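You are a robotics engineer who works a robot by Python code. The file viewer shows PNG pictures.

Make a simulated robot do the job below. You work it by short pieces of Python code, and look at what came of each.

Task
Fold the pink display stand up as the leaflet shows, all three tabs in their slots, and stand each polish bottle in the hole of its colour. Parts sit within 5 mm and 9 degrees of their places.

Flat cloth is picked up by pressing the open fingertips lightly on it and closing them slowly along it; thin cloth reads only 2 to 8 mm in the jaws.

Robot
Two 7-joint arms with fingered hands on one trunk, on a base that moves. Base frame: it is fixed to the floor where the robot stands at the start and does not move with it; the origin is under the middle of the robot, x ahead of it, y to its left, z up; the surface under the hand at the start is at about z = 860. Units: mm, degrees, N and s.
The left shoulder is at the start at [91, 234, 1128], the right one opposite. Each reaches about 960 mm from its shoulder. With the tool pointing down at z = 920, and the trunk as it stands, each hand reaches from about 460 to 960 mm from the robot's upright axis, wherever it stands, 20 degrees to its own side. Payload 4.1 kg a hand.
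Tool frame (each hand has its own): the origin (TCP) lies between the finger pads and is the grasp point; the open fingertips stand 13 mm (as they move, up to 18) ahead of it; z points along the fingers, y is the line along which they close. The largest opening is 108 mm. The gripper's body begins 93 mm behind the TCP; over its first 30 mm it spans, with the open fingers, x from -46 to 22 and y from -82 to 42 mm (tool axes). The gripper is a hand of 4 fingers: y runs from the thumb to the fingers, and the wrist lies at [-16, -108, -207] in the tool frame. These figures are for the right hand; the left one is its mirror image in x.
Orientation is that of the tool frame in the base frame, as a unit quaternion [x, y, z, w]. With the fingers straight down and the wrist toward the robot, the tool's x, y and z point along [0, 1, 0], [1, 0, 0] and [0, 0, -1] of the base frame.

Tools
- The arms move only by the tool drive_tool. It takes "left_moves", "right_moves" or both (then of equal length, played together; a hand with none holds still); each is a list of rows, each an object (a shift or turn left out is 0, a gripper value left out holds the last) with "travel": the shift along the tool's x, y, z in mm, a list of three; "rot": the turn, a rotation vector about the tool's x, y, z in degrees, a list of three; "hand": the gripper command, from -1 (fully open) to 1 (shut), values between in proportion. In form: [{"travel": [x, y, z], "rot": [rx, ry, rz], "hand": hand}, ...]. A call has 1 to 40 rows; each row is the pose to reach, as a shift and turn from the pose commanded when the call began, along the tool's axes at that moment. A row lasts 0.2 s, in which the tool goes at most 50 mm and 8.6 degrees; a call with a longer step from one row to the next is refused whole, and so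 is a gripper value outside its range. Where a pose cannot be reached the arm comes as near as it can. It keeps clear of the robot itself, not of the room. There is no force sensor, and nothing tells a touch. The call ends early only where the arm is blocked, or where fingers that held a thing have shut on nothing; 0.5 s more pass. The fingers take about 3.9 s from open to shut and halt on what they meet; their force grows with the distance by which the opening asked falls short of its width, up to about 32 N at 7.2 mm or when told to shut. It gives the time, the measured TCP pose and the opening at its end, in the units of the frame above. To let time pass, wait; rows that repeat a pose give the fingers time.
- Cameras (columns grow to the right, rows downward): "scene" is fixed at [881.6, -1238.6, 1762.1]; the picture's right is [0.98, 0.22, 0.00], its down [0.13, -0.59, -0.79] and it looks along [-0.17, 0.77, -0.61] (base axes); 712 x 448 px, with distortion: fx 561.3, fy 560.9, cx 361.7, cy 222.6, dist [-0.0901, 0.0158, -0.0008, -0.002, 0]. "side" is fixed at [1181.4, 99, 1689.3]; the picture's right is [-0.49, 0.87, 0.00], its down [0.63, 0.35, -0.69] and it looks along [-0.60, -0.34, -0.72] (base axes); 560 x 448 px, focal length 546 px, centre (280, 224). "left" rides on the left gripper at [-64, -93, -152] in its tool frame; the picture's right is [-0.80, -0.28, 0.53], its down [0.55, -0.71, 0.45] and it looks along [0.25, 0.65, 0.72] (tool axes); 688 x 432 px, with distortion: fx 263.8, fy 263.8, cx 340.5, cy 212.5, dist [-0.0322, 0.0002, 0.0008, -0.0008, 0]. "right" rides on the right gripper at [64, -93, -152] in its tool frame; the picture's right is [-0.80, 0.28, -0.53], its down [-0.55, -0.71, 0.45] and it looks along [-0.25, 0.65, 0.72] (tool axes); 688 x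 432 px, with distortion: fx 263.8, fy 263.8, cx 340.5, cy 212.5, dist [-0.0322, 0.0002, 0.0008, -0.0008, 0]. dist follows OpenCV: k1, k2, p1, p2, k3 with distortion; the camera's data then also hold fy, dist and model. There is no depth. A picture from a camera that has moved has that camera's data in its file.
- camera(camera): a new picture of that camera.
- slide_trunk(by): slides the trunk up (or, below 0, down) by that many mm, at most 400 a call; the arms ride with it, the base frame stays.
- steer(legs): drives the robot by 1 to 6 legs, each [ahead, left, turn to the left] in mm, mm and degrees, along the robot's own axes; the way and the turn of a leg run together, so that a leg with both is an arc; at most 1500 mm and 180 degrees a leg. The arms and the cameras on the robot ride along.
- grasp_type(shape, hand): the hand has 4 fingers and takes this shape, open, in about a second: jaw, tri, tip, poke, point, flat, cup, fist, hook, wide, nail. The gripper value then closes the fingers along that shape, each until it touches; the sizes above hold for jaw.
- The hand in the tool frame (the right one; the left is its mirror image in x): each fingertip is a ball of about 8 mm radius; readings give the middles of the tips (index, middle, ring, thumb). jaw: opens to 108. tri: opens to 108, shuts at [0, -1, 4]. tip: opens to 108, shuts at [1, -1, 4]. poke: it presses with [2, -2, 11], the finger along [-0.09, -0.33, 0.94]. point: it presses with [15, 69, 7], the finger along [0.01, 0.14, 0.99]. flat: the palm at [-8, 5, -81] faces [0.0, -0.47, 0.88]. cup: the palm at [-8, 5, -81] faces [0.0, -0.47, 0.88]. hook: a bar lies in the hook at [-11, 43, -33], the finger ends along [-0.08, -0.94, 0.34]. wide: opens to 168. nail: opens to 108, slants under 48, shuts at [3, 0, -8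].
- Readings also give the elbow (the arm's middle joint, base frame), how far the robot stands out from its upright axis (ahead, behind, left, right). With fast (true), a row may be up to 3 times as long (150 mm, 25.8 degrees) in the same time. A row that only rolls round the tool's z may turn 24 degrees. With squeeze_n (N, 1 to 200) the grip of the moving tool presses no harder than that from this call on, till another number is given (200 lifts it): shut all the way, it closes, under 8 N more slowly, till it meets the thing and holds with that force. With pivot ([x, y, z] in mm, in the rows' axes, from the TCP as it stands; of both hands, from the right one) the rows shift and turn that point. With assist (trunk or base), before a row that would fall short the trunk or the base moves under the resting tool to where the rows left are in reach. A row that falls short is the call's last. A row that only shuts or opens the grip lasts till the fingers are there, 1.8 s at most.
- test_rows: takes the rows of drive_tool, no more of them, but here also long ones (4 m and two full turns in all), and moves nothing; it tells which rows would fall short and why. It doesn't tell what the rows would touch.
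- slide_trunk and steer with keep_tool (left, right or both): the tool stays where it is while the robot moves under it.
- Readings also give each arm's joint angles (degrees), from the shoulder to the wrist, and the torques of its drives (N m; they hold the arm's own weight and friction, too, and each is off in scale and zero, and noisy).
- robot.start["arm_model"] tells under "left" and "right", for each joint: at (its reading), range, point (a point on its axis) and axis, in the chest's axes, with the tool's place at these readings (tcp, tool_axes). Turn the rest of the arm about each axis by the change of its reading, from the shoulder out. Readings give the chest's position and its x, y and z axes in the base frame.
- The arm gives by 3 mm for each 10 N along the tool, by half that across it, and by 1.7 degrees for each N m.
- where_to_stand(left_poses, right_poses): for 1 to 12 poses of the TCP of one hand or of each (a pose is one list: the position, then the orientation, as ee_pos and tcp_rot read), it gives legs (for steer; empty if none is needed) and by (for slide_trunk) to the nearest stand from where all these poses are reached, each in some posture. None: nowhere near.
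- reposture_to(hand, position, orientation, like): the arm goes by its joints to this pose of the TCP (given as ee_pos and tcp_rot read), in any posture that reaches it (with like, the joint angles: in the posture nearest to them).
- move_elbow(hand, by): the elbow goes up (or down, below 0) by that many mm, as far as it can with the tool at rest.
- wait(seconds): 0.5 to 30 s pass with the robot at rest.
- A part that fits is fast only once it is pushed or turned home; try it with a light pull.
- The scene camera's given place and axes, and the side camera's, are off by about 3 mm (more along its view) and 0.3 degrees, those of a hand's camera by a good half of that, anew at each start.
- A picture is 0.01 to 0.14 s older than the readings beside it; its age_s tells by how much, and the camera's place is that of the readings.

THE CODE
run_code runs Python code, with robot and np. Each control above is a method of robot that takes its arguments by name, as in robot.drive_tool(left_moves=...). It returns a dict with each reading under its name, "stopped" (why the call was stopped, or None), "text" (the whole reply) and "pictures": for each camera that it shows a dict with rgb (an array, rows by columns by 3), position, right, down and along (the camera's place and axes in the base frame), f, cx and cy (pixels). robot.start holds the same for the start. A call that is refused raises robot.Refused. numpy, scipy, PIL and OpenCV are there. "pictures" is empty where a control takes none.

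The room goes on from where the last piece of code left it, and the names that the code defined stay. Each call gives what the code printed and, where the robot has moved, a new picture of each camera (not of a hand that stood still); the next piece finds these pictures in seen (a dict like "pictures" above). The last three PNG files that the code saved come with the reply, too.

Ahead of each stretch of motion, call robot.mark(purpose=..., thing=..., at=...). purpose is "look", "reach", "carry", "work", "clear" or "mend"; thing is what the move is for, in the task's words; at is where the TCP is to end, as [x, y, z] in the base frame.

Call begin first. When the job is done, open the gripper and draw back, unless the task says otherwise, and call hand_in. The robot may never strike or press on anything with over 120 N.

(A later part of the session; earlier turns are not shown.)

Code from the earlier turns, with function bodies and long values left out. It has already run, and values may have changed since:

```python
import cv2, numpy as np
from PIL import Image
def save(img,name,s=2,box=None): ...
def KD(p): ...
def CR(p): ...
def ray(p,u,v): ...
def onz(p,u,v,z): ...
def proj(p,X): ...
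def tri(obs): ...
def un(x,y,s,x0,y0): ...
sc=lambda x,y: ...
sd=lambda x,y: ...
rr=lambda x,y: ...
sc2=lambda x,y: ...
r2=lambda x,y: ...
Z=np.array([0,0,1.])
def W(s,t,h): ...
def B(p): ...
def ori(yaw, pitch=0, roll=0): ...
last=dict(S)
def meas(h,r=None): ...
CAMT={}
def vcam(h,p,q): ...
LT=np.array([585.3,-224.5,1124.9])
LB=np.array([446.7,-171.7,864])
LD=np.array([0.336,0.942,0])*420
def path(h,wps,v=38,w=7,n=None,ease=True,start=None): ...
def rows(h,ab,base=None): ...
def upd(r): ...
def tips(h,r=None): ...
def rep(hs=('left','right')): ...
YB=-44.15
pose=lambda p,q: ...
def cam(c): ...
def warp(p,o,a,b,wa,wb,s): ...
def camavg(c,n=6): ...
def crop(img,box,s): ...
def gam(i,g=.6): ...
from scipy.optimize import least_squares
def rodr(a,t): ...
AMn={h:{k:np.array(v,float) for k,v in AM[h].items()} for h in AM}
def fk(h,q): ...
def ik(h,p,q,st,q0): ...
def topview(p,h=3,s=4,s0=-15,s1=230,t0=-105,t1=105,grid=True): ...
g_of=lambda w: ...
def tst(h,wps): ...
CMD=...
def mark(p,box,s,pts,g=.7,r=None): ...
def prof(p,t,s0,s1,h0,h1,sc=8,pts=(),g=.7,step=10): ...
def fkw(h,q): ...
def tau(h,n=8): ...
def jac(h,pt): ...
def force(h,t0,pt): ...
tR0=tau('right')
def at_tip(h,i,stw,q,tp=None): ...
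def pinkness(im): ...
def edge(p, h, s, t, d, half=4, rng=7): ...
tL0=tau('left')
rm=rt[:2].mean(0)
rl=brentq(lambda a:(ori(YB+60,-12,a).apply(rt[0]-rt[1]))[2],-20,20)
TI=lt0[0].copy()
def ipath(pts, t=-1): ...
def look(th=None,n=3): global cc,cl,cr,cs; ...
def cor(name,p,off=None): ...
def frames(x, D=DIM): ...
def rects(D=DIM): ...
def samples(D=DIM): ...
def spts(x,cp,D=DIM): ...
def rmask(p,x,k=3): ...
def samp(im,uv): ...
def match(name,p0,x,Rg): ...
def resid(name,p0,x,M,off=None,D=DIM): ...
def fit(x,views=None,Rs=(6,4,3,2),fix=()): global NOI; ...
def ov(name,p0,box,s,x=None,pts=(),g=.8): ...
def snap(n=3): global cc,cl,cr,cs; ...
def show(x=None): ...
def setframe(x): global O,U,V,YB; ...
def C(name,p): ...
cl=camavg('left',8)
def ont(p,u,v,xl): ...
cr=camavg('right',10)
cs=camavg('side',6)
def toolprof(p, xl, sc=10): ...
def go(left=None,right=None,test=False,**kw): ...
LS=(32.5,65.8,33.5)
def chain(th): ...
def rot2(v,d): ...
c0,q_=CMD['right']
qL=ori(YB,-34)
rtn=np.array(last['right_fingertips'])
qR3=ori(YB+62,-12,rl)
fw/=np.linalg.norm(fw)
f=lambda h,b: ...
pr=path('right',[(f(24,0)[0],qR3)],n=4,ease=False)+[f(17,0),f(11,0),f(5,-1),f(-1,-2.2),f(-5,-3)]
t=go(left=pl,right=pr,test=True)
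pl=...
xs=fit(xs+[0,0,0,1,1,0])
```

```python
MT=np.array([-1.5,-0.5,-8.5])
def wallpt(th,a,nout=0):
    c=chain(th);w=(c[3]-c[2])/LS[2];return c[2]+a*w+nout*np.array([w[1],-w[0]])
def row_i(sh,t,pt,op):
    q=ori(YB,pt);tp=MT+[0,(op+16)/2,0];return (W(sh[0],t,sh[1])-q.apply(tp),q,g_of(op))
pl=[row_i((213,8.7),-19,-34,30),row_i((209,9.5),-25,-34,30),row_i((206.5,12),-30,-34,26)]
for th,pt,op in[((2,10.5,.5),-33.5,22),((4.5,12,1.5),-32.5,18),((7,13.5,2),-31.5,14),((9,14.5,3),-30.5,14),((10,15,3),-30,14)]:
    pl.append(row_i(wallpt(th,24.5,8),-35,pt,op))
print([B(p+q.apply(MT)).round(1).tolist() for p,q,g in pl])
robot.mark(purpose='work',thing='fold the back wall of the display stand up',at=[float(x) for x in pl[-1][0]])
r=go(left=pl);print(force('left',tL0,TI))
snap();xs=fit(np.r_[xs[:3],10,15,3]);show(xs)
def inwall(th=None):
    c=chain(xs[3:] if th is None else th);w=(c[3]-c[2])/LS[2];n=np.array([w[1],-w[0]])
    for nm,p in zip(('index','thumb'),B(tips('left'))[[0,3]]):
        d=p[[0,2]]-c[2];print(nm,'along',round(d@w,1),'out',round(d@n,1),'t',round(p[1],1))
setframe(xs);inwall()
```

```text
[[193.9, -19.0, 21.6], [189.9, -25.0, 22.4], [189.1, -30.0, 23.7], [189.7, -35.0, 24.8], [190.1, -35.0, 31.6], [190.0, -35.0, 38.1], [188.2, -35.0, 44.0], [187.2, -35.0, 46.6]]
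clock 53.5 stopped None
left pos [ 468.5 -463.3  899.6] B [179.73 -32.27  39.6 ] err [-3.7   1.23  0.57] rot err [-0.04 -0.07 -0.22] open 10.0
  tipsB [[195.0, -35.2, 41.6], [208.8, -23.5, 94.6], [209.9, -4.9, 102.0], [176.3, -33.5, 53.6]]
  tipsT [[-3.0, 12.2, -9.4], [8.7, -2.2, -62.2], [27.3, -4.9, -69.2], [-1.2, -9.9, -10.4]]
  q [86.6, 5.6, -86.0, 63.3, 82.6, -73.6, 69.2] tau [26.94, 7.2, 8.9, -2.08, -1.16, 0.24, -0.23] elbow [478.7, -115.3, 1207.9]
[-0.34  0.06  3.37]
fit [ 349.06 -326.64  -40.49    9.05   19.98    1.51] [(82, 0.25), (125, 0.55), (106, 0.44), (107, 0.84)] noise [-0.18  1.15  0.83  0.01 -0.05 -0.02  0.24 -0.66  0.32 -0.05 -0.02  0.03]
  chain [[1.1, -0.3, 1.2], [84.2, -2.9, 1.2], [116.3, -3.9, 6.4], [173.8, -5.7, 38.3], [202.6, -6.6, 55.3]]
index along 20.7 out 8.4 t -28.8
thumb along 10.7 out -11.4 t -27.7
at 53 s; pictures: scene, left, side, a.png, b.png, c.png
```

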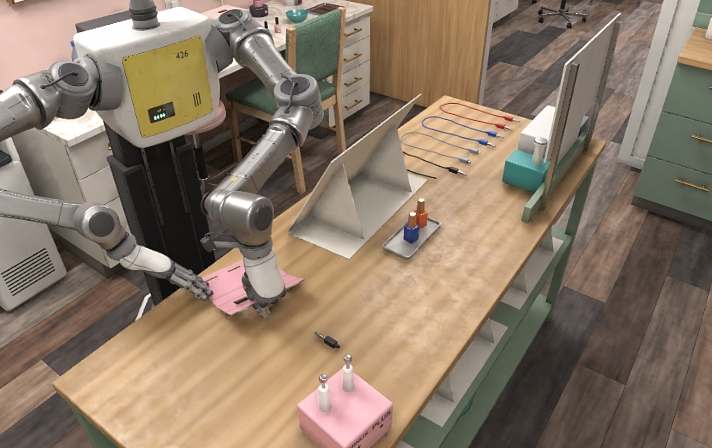

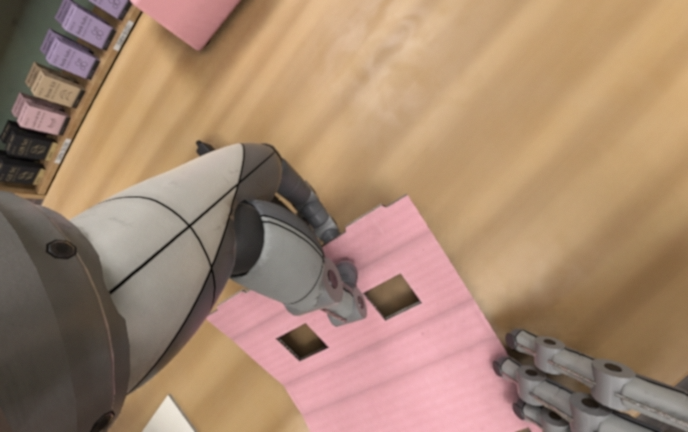

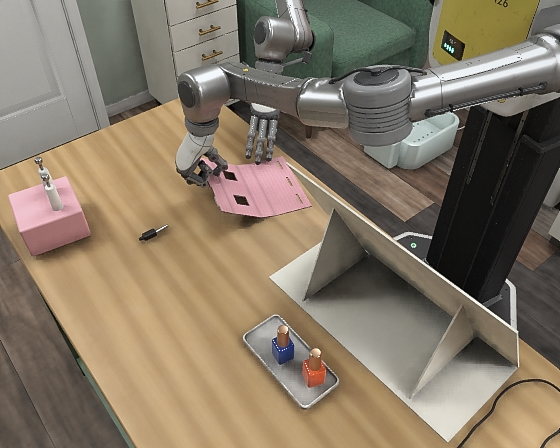

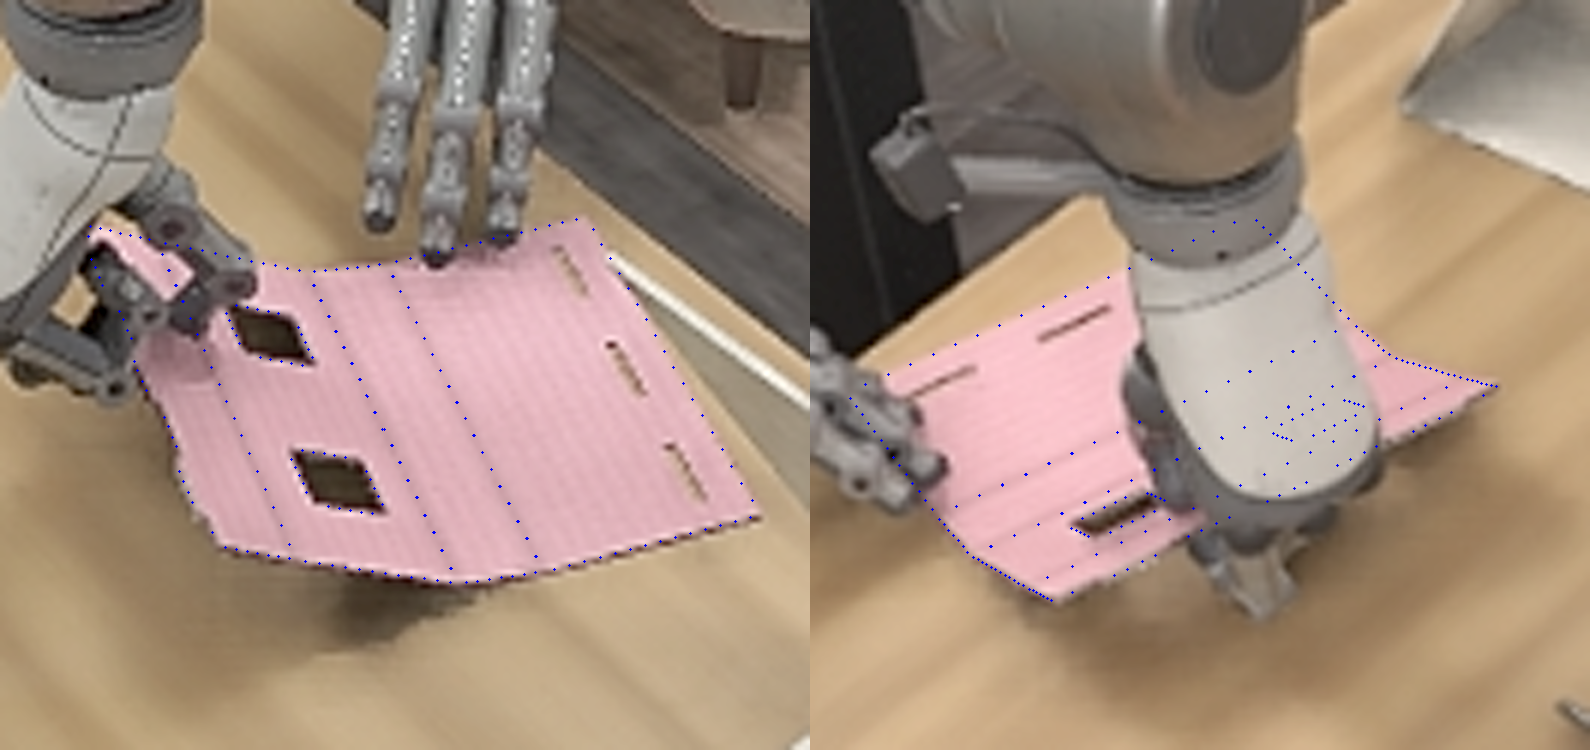

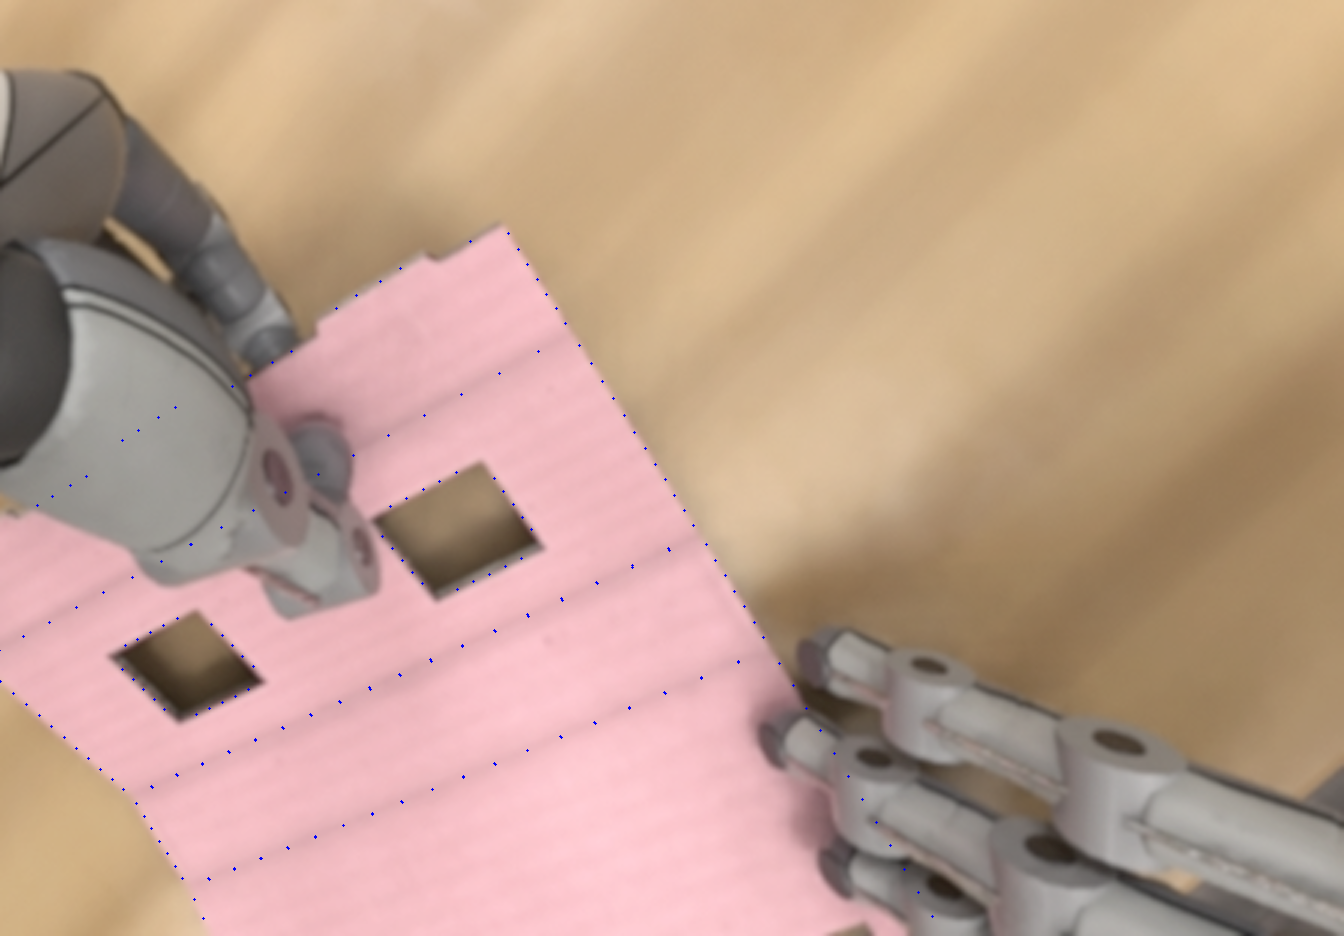

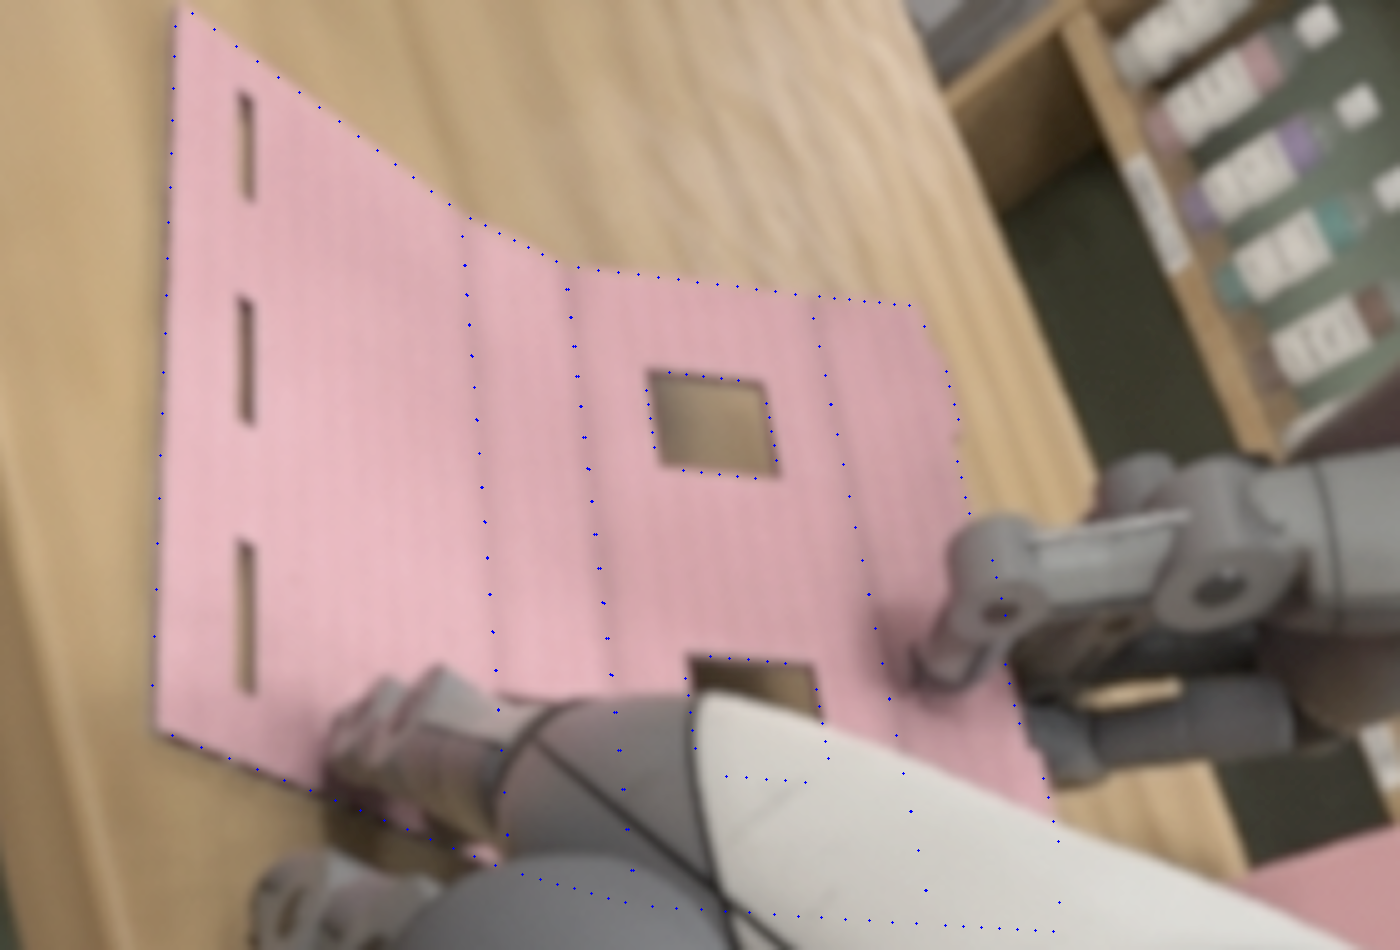

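```python
MP=np.array([-2.3,1.5,-9.7])
mid0=B(CMD['left'][0]+CMD['left'][1].apply(MP));pm,qm=meas('left');midm=B(pm+qm.apply(MP));print(mid0,midm,wallpt(xs[3:],16.3))
OFS=mid0-midm
def row_m(th,pt,g,a=16.3,t=-28.5,nout=0):
    q=ori(YB,pt);sh=wallpt(th,a,nout);return (W(*(np.array([sh[0],t,sh[1]])+OFS))-q.apply(MP),q,g)
pl=[(CMD['left'][0],CMD['left'][1],1)]
for pt in(-26,-20,-13,-6,1,8,13,15):
    f=(pt+30)/75;th1,th2=9+2*f,19+6*f;pl.append(row_m((th1,th2,pt+66-th1-th2),pt,1))
print([B(p+q.apply(MP)).round(1).tolist() for p,q,g in pl])
robot.mark(purpose='work',thing='fold the display stand up',at=[float(x) for x in pl[-1][0]])
r=go(left=pl,squeeze_n=25);print(force('left',tL0,TI))
snap();xs=fit(np.r_[xs[:3],10,22,48]);show(xs);setframe(xs);inwall();print(B(tips('right')))
```

```text
[189.52 -29.61  46.68] [185.79 -28.47  47.25] [186.86  46.58]
[[189.5, -29.6, 46.7], [189.4, -29.6, 47.6], [187.8, -29.6, 49.6], [185.9, -29.6, 51.7], [183.8, -29.6, 53.7], [181.5, -29.6, 55.4], [179.2, -29.6, 56.9], [177.5, -29.6, 57.8], [176.8, -29.6, 58.2]]
clock 56.3 stopped None
left pos [ 462.7 -458.5  911.4] B [172.04 -26.5   51.4 ] err [-5.79  0.83  2.98] rot err [0.5  0.13 0.17] open 3.3
  tipsB [[180.7, -30.6, 62.6], [153.8, -17.6, 112.2], [149.3, 0.5, 118.9], [164.6, -28.9, 60.0]]
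  tipsT [[-4.0, 11.2, -8.7], [9.0, -2.5, -63.4], [27.1, -5.2, -71.0], [-2.4, -5.0, -10.2]]
  q [84.5, 14.3, -102.6, 97.1, 25.2, -75.7, 114.9] tau [26.03, 8.39, 10.9, -2.53, -2.07, -1.03, -0.11] elbow [521.0, -71.7, 1201.8]
[-0.5 -3.9 -4.4]
fit [ 351.31 -326.91  -41.61   10.06   23.12   44.55] [(71, 0.38), (112, 0.32), (108, 0.59), (97, 0.45)] noise [ 0.23 -0.   -0.23  0.   -0.02 -0.02  0.17 -0.6   0.11 -0.08 -0.03  0.06]
  chain [[1.9, 1.3, 1.2], [85.1, -0.4, 1.2], [117.1, -1.0, 6.9], [172.1, -2.1, 42.9], [179.2, -2.2, 75.7]]
index along 21.2 out 4.7 t -28.3
thumb along 15.2 out -10.4 t -27.0
[[  37.49  -81.77   11.74]
 [  64.24  -84.      8.47]
 [  81.64  -98.92   17.02]
 [  16.25 -126.33   23.65]]
at 56 s; pictures: scene, left, side, a.png, b.png, c.png
```

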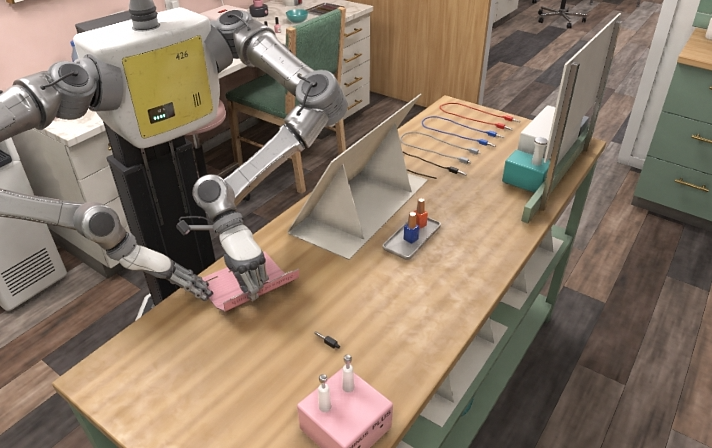

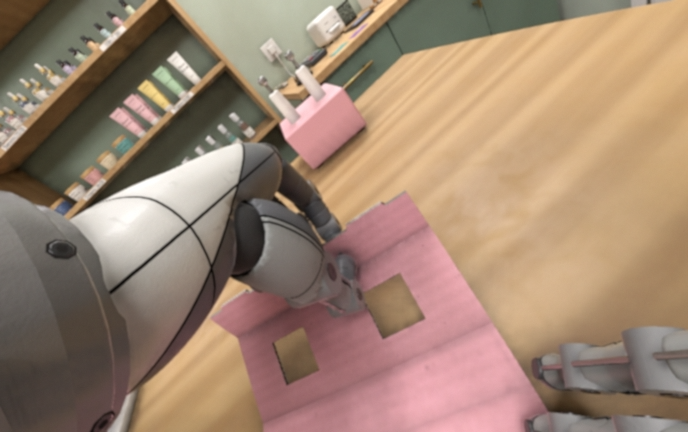

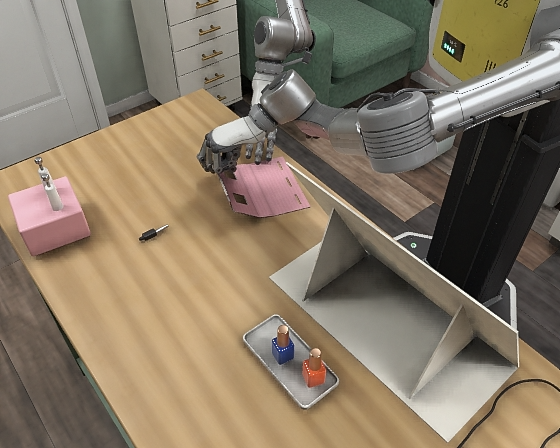

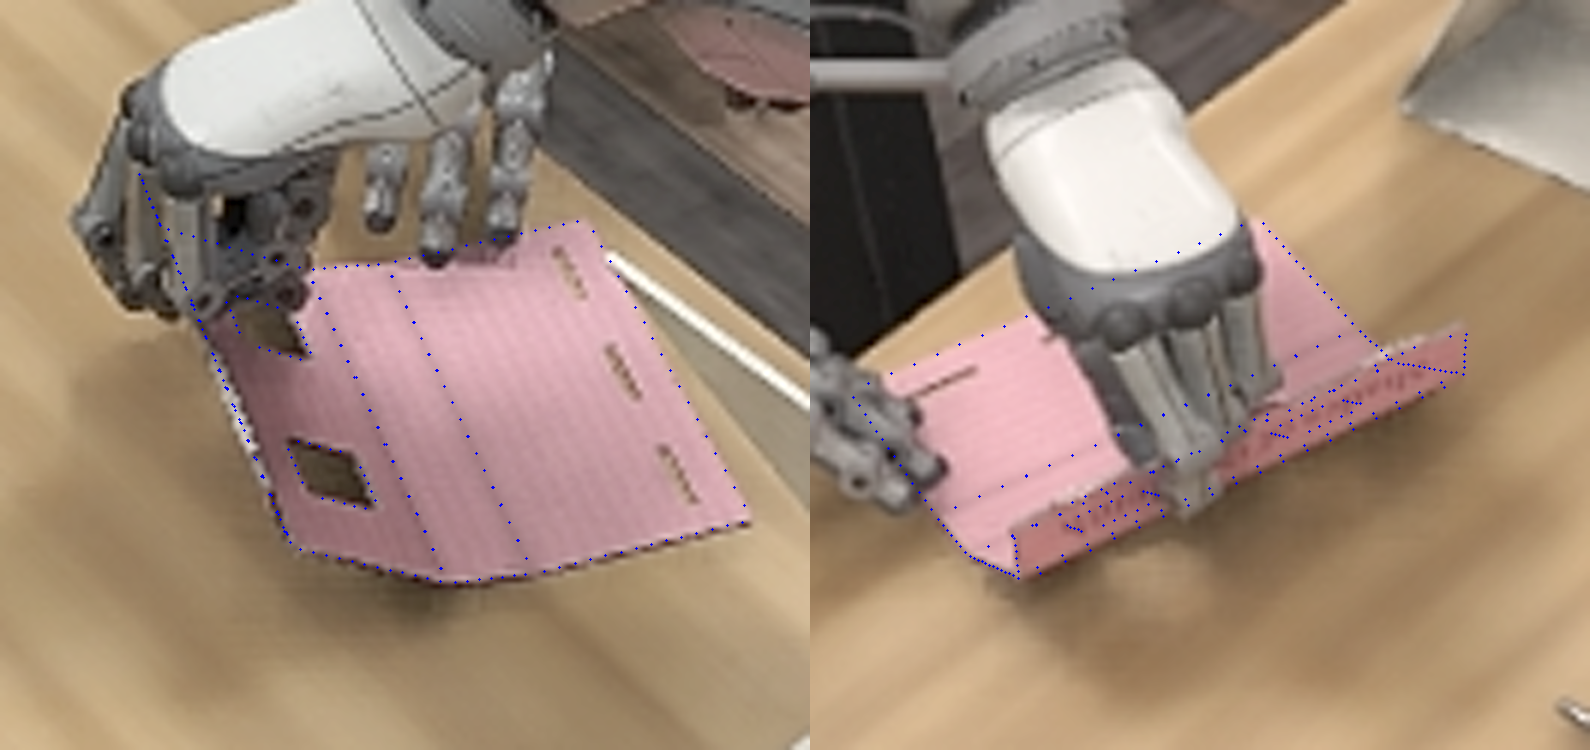

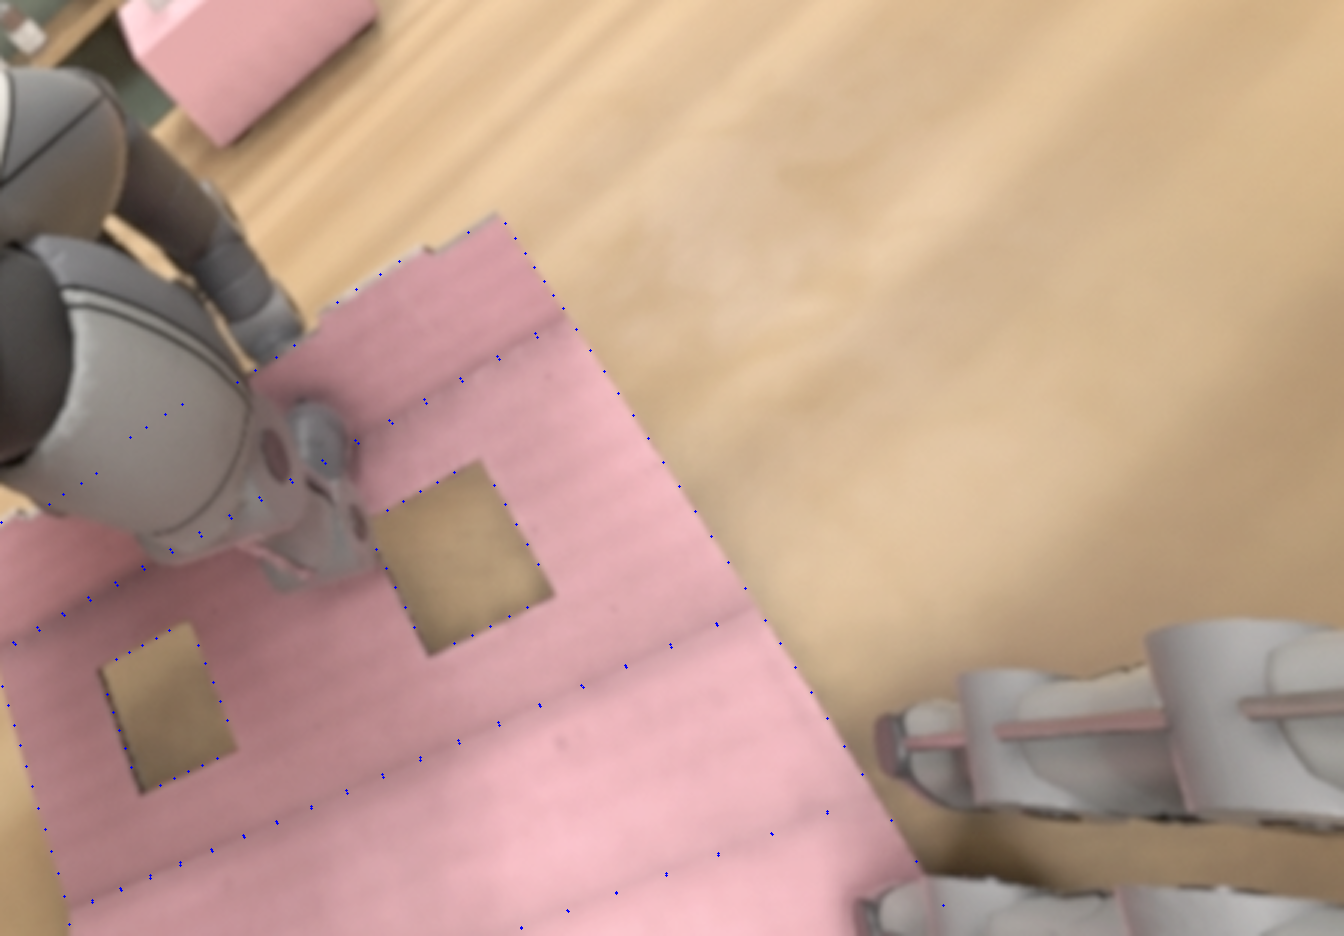

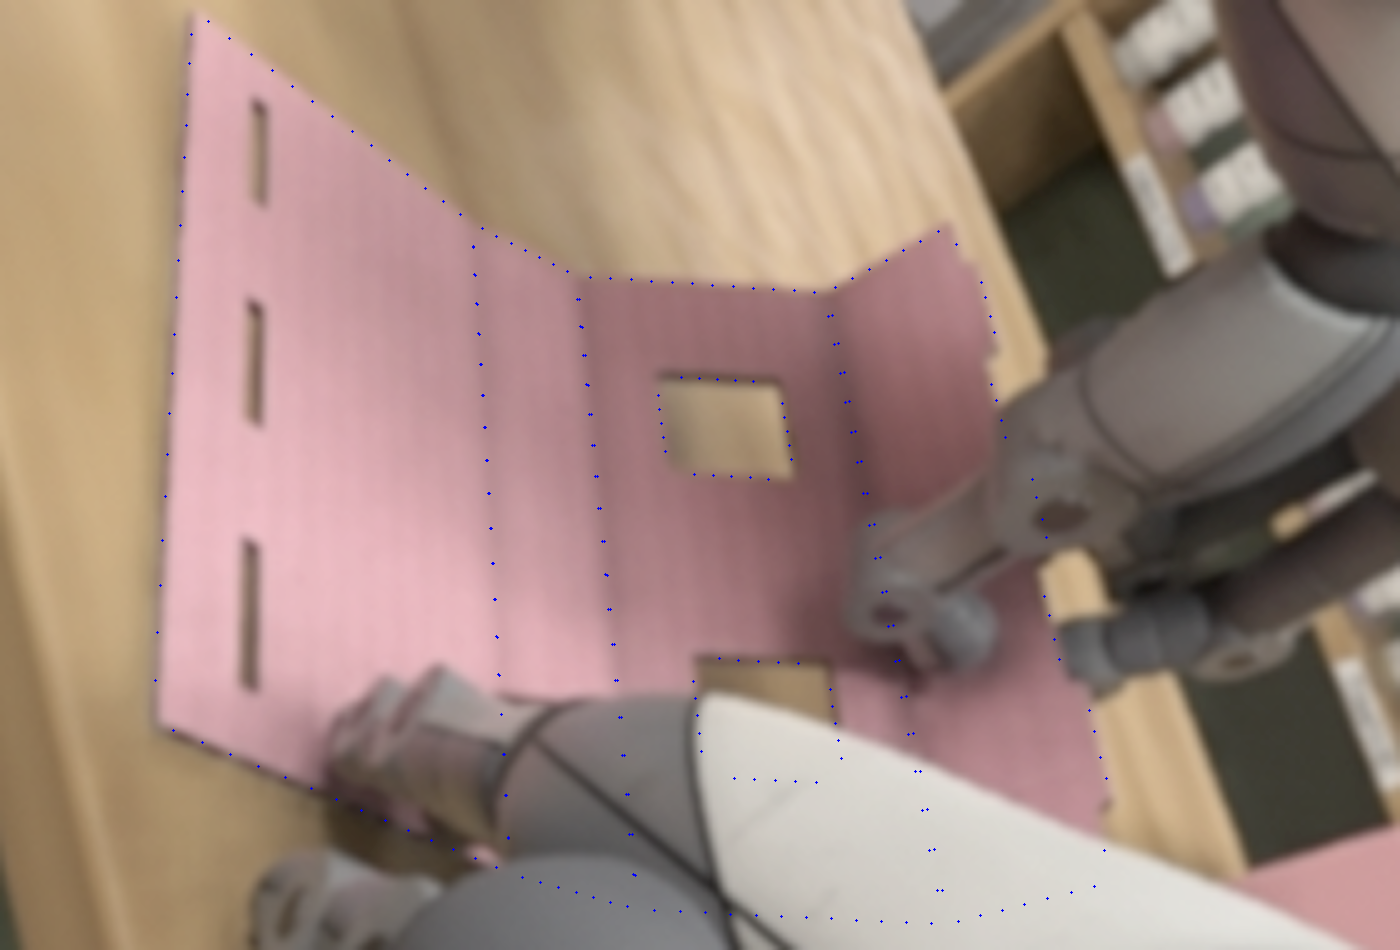

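```python
LN=np.cross(LD,LT-LB);LN/=np.linalg.norm(LN);LN*=np.sign(LN[2]);print(LN)
def dleaf(p):
    a=np.clip((p-LB)@LD/(LD@LD),0,1);e=LT-LB;b=np.clip((p-LB)@e/(e@e),0,1);return np.linalg.norm(p-LB-a*LD-b*e)
def track(h,ab):
    q=np.array(last[h+'_joint angles']);p0,R0_,_=fkw(h,q);pm,qm=meas(h);dp=pm-p0;lo,hi=AMn[h]['range'].T
    for p,o,g in ab:
        qp=q.copy();Rt=o.as_matrix()
        def f(x):
            a,b,_=fkw(h,x);return np.r_[a+dp-p,200*(b-Rt).ravel(),.02*(x-qp)]
        q=least_squares(f,np.clip(q,lo+.01,hi-.01),bounds=(lo,hi)).x;pp=fkw(h,q)[2]
        print(q.round(),pp[3].round(),'leaf: elbow',round(dleaf(pp[3])),'fore',round(min(dleaf(pp[3]+(pp[5]-pp[3])*u) for u in np.linspace(0,1,9))),'cam',round(dleaf(p+o.apply(CAMT[h][0]))))
mid0=B(CMD['left'][0]+CMD['left'][1].apply(MP));w_=wallpt(xs[3:],17.5)
OFS=mid0-np.array([w_[0],-27.5,w_[1]]);print(OFS);OFS0=OFS.copy()
seq=[((10.5,23.5,47.5),19),((11.3,24,52),25),((12.3,24.5,57),32),((13.7,25,62.3),39),((15.5,25.5,66),45),((19,25.5,67),49.5),((26,25.5,65.5),52),((34,25,63),52),((43,25,59.5),52),((52,25,56),52),((59,25,53),52),((62,25,52),52)]
pl=[]
for i,(th,pt) in enumerate(seq):
    OFS=OFS0+np.array([-1.7,.5,-.7])*min(1,(i+1)/3);pl.append(row_m(th,pt,1,a=17.5,t=-27.5))
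ext=[row_m(th,52,1,a=17.5,t=-27.5) for th in[(80,25,48),(100,25,45),(117,25,43)]]
track('left',pl+ext);t=go(left=pl+ext,test=True)
```

```text
[-0.82  0.29  0.49]
[ 1.46  0.02 -1.86]
[  84.   14. -104.   97.   19.  -76.  117.] [ 519.  -69. 1194.] leaf: elbow 134 fore 134 cam 295
[  83.   13. -107.   97.   13.  -80.  121.] [ 516.  -69. 1185.] leaf: elbow 131 fore 131 cam 292
[  81.   12. -109.   97.    5.  -84.  124.] [ 512.  -71. 1174.] leaf: elbow 129 fore 129 cam 289
[  80.   11. -112.   96.   -2.  -89.  127.] [ 507.  -74. 1163.] leaf: elbow 127 fore 127 cam 285
[  80.   10. -115.   94.   -7.  -93.  129.] [ 501.  -78. 1154.] leaf: elbow 127 fore 127 cam 282
[  79.    9. -117.   94.  -10.  -96.  131.] [ 496.  -80. 1148.] leaf: elbow 126 fore 126 cam 281
[  79.    8. -117.   95.  -12.  -99.  131.] [ 495.  -81. 1148.] leaf: elbow 127 fore 127 cam 281
[  79.    9. -117.   97.  -12. -101.  130.] [ 497.  -81. 1151.] leaf: elbow 127 fore 127 cam 283
[  80.    9. -116.  100.  -12. -104.  129.] [ 498.  -80. 1153.] leaf: elbow 127 fore 127 cam 286
[  80.    9. -116.  103.  -12. -106.  128.] [ 498.  -80. 1153.] leaf: elbow 127 fore 127 cam 290
[  79.    9. -116.  105.  -12. -108.  128.] [ 497.  -80. 1151.] leaf: elbow 127 fore 127 cam 293
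[  79.    9. -116.  106.  -13. -109.  128.] [ 497.  -81. 1150.] leaf: elbow 127 fore 127 cam 294
[  78.    7. -117.  109.  -14. -115.  127.] [ 491.  -82. 1138.] leaf: elbow 126 fore 126 cam 301
[  66.    8. -112.  109.  -27. -115.  115.] [ 481.  -48. 1068.] leaf: elbow 109 fore 109 cam 307
[  60.    7. -112.  107.  -33. -115.  112.] [ 466.  -32. 1032.] leaf: elbow 108 fore 108 cam 311
every row is in reach
at 56 s; pictures: scene, side
```

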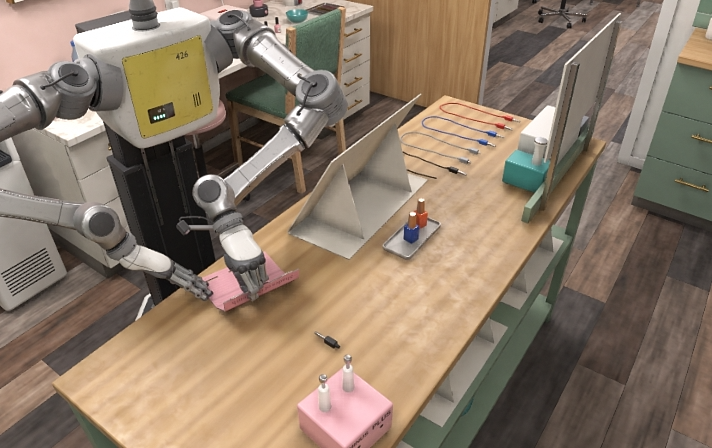

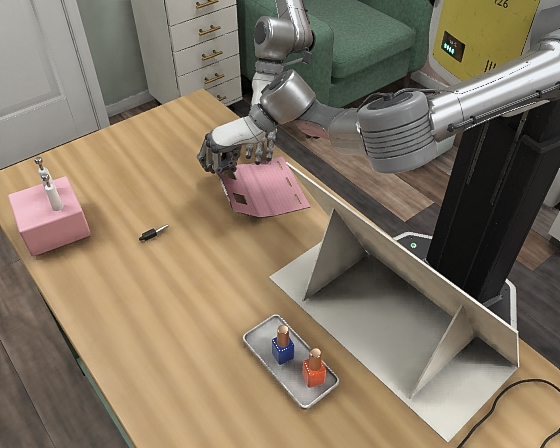

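```python
robot.mark(purpose='work',thing='fold the back wall of the display stand up',at=[float(x) for x in pl[-1][0]])
r=go(left=pl);print(force('left',tL0,TI),dleaf(np.array(last['left_elbow'])))
snap();xs=fit(np.r_[xs[:3],62,25,52]);show(xs);setframe(xs);inwall();print(B(tips('right')))
```

```text
clock 59.1 stopped None
left pos [ 403.8 -406.   959.4] B [ 91.76 -24.29  99.4 ] err [-3.42  0.39  1.98] rot err [0.19 0.36 0.12] open 2.0
  tipsB [[90.3, -29.5, 111.9], [40.4, -15.7, 136.7], [32.6, 2.4, 139.4], [80.7, -26.7, 101.8]]
  tipsT [[-5.1, 8.9, -8.9], [9.0, -2.5, -63.4], [27.1, -5.2, -71.0], [-2.4, -5.0, -10.2]]
  q [71.5, 10.4, -109.7, 104.7, -21.0, -107.6, 117.9] tau [21.19, 2.45, 9.26, 0.99, -1.65, -1.23, -0.12] elbow [502.7, -54.5, 1103.8]
[14.19 -7.63 -0.78] 106.89818285130603
fit [ 349.43 -325.86  -40.77   63.47   25.26   51.87] [(40, 0.3), (70, 0.53), (88, 0.65), (68, 1.14)] noise [-0.19 -1.11 -0.08 -0.11  0.01  0.01 -0.11 -0.56  0.41 -0.1   0.05 -0.  ]
  chain [[-2.1, -0.5, 1.2], [81.1, 0.8, 1.2], [95.6, 1.0, 30.3], [97.1, 1.0, 96.1], [71.2, 0.6, 117.4]]
index along 15.6 out 7.6 t -30.3
thumb along 16.6 out -6.3 t -27.5
[[  38.33  -81.94   11.54]
 [  65.44  -83.61    7.7 ]
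 [  82.22  -99.74   16.82]
 [  16.43 -126.18   23.45]]
at 59 s; pictures: scene, left, side, a.png, b.png, c.png
```

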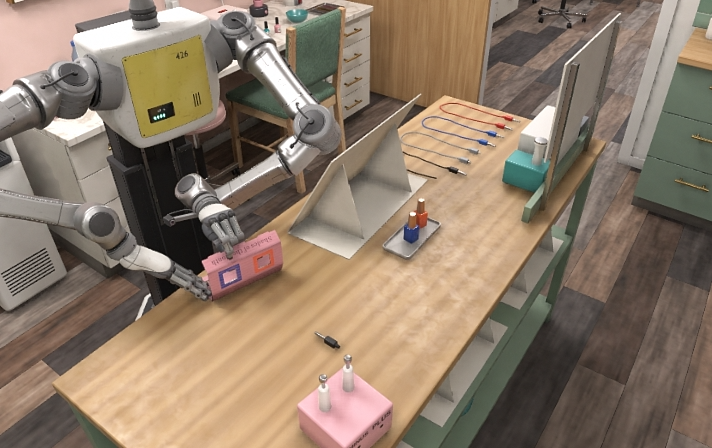

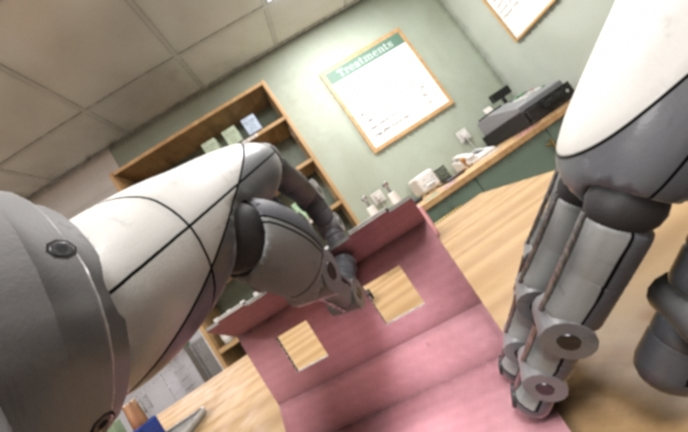

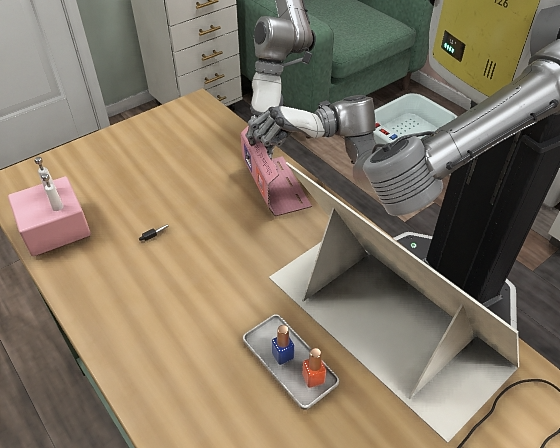

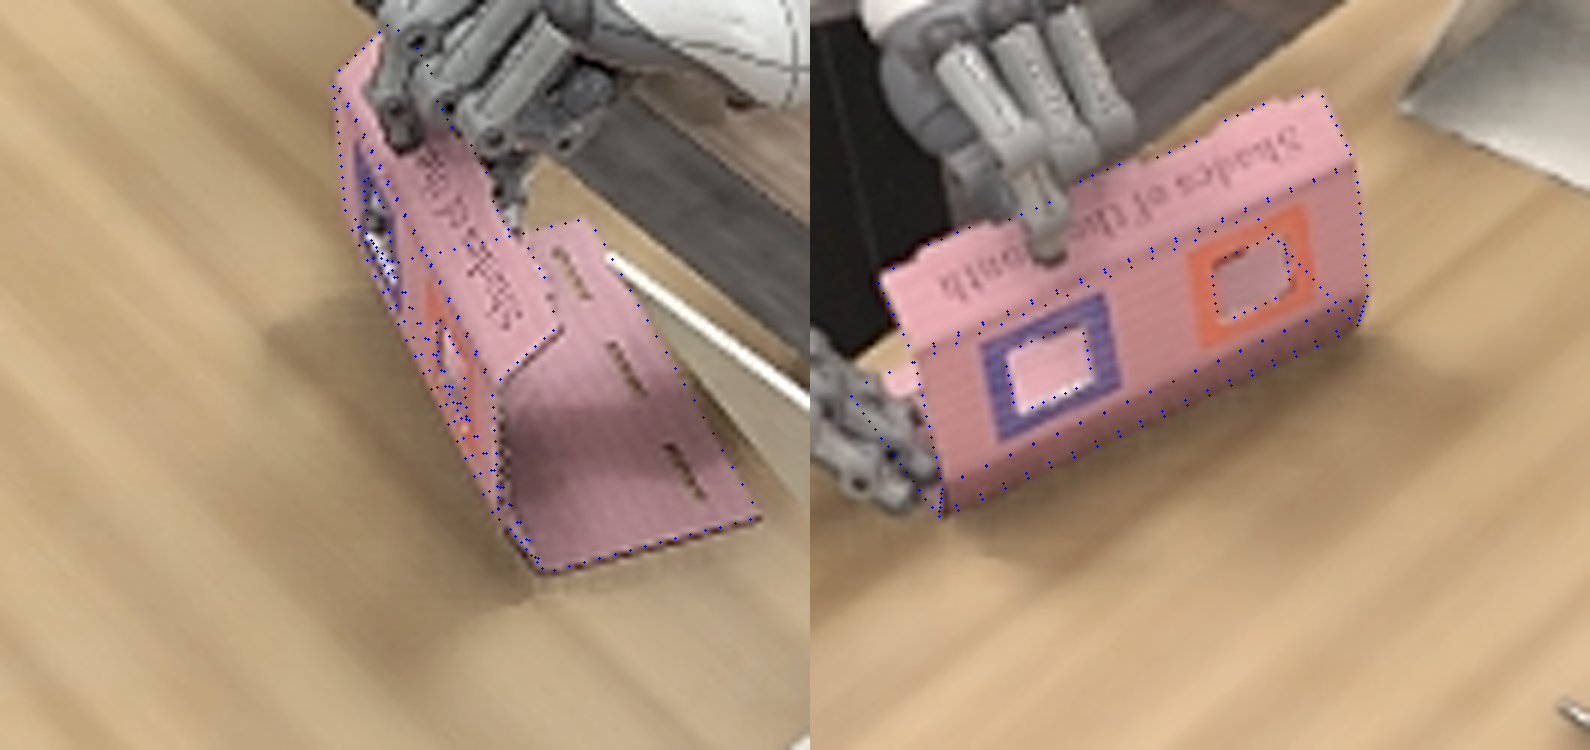

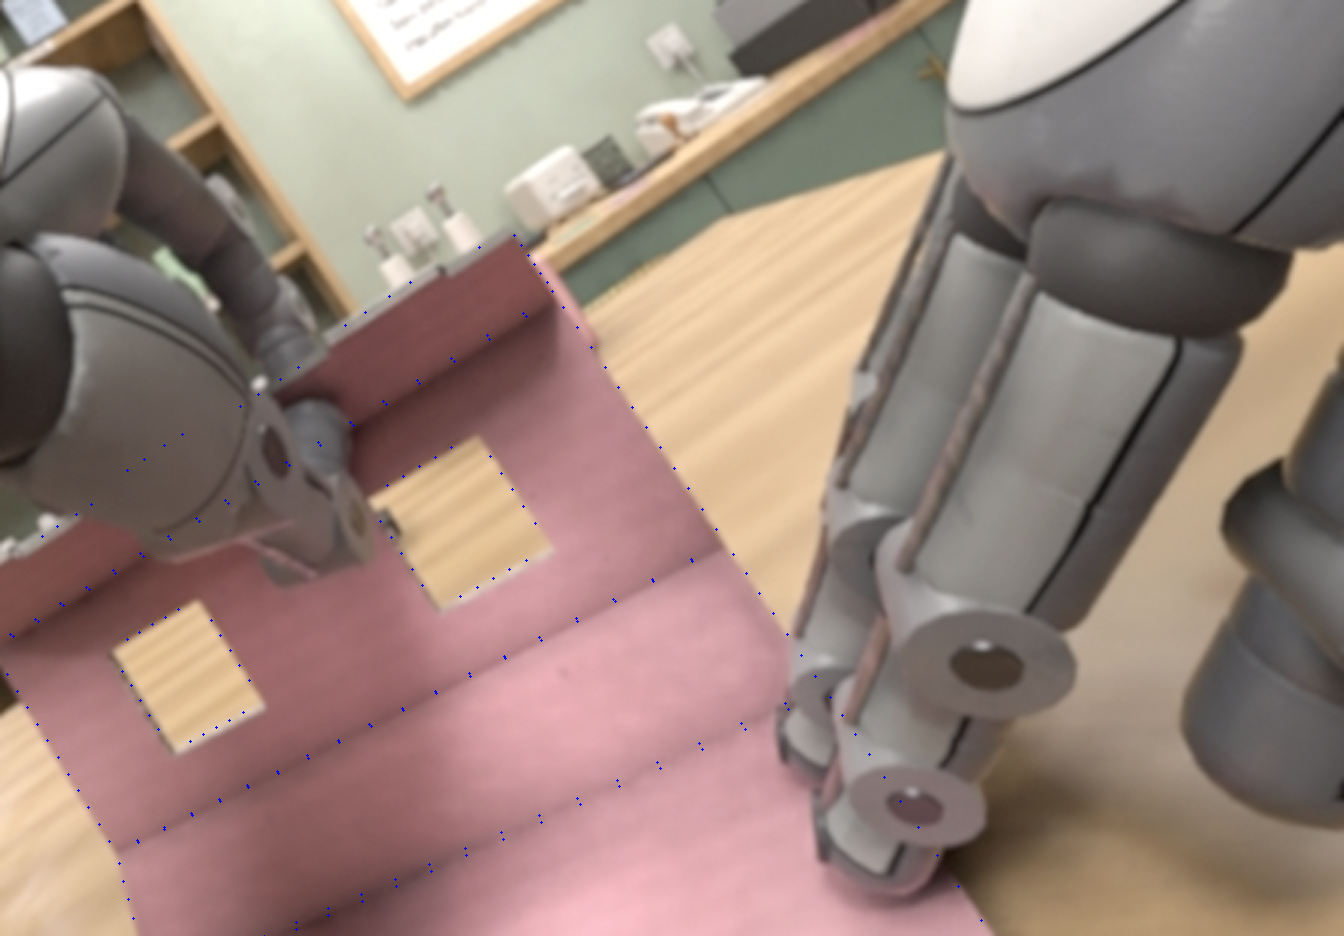

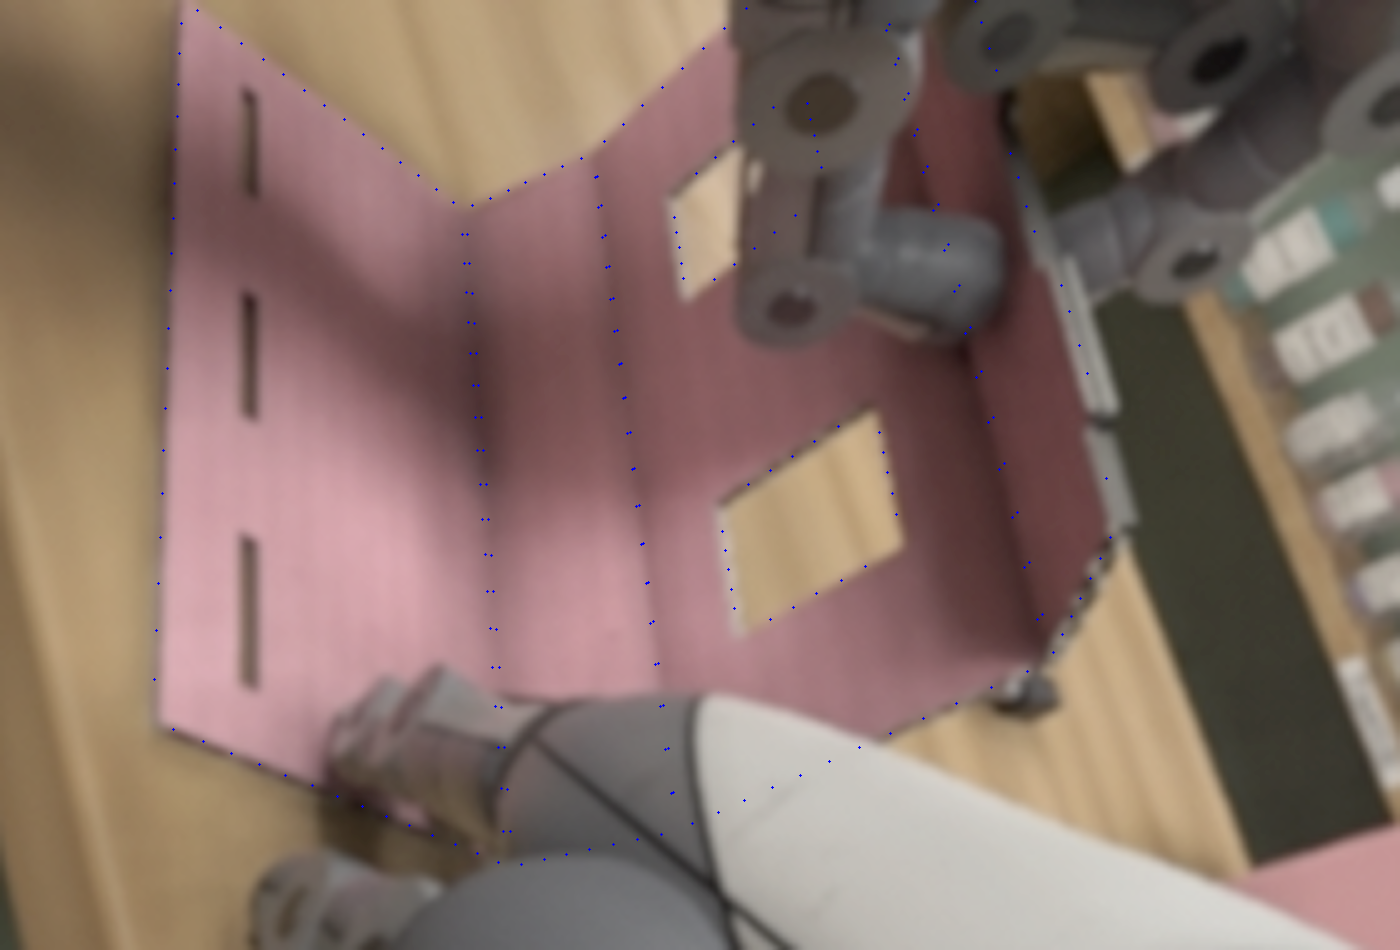

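```python
mid0=B(CMD['left'][0]+CMD['left'][1].apply(MP));w_=wallpt(xs[3:],16.2)
OFS=mid0-np.array([w_[0],-28.5,w_[1]]);print(OFS)
seq=[(67,25.2,51.3),(73,25,50.3),(81,25,49),(89,25,48),(97,24.7,47),(104,24.4,46),(110,24,45),(113,24,44.6),(114,24,44.5)]
pl=[row_m(th,52+i/8,1,a=16.2) for i,th in enumerate(seq)]
robot.mark(purpose='work',thing='fold the back wall of the display stand up',at=[float(x) for x in pl[-1][0]])
t=go(left=pl,test=True)
if t['text'].startswith('every'):
    r=go(left=pl,squeeze_n=9);print(dleaf(np.array(last['left_elbow'])))
    snap();xs=fit(np.r_[xs[:3],114,24,45]);show(xs);setframe(xs);inwall();print(B(tips('right')))
```

```text
[ 3.51  0.67 -1.82]
every row is in reach
clock 61.4 stopped None
left pos [ 341.1 -350.8  929. ] B [  9.98 -24.33  69.  ] err [-5.27  1.2   3.59] rot err [-0.15  0.21  0.05] open 3.5
  tipsB [[10.8, -28.0, 83.5], [-42.3, -15.6, 105.0], [-50.0, 2.5, 107.5], [0.1, -27.2, 72.6]]
  tipsT [[-3.6, 12.1, -8.0], [9.0, -2.5, -63.4], [27.1, -5.2, -71.0], [-2.8, -3.0, -10.1]]
  q [49.2, 8.4, -102.7, 105.0, -45.0, -107.4, 99.9] tau [14.97, -0.51, 7.43, 3.0, -0.28, -0.55, -0.16] elbow [445.2, 9.0, 982.0]
112.32988760096868
fit [ 349.9  -325.95  -40.75  111.35   31.32   10.82] [(90, 1.12), (78, 0.6), (43, 0.6), (66, 1.64)] noise [-0.18 -1.56  1.26 -0.07  0.04  0.05  0.66 -0.58 -0.2  -0.11 -0.11 -0.07]
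  chain [[0.4, 0.2, 1.2], [83.6, 0.3, 1.2], [71.8, 0.3, 31.5], [19.5, 0.2, 71.4], [-10.5, 0.2, 86.4]]
index along 13.1 out 6.9 t -28.2
thumb along 17.9 out -7.5 t -27.4
[[  38.09  -81.83   10.97]
 [  65.73  -83.62    7.22]
 [  81.93  -99.74   16.27]
 [  16.07 -125.94   23.09]]
at 61 s; pictures: scene, left, side, a.png, b.png, c.png
```

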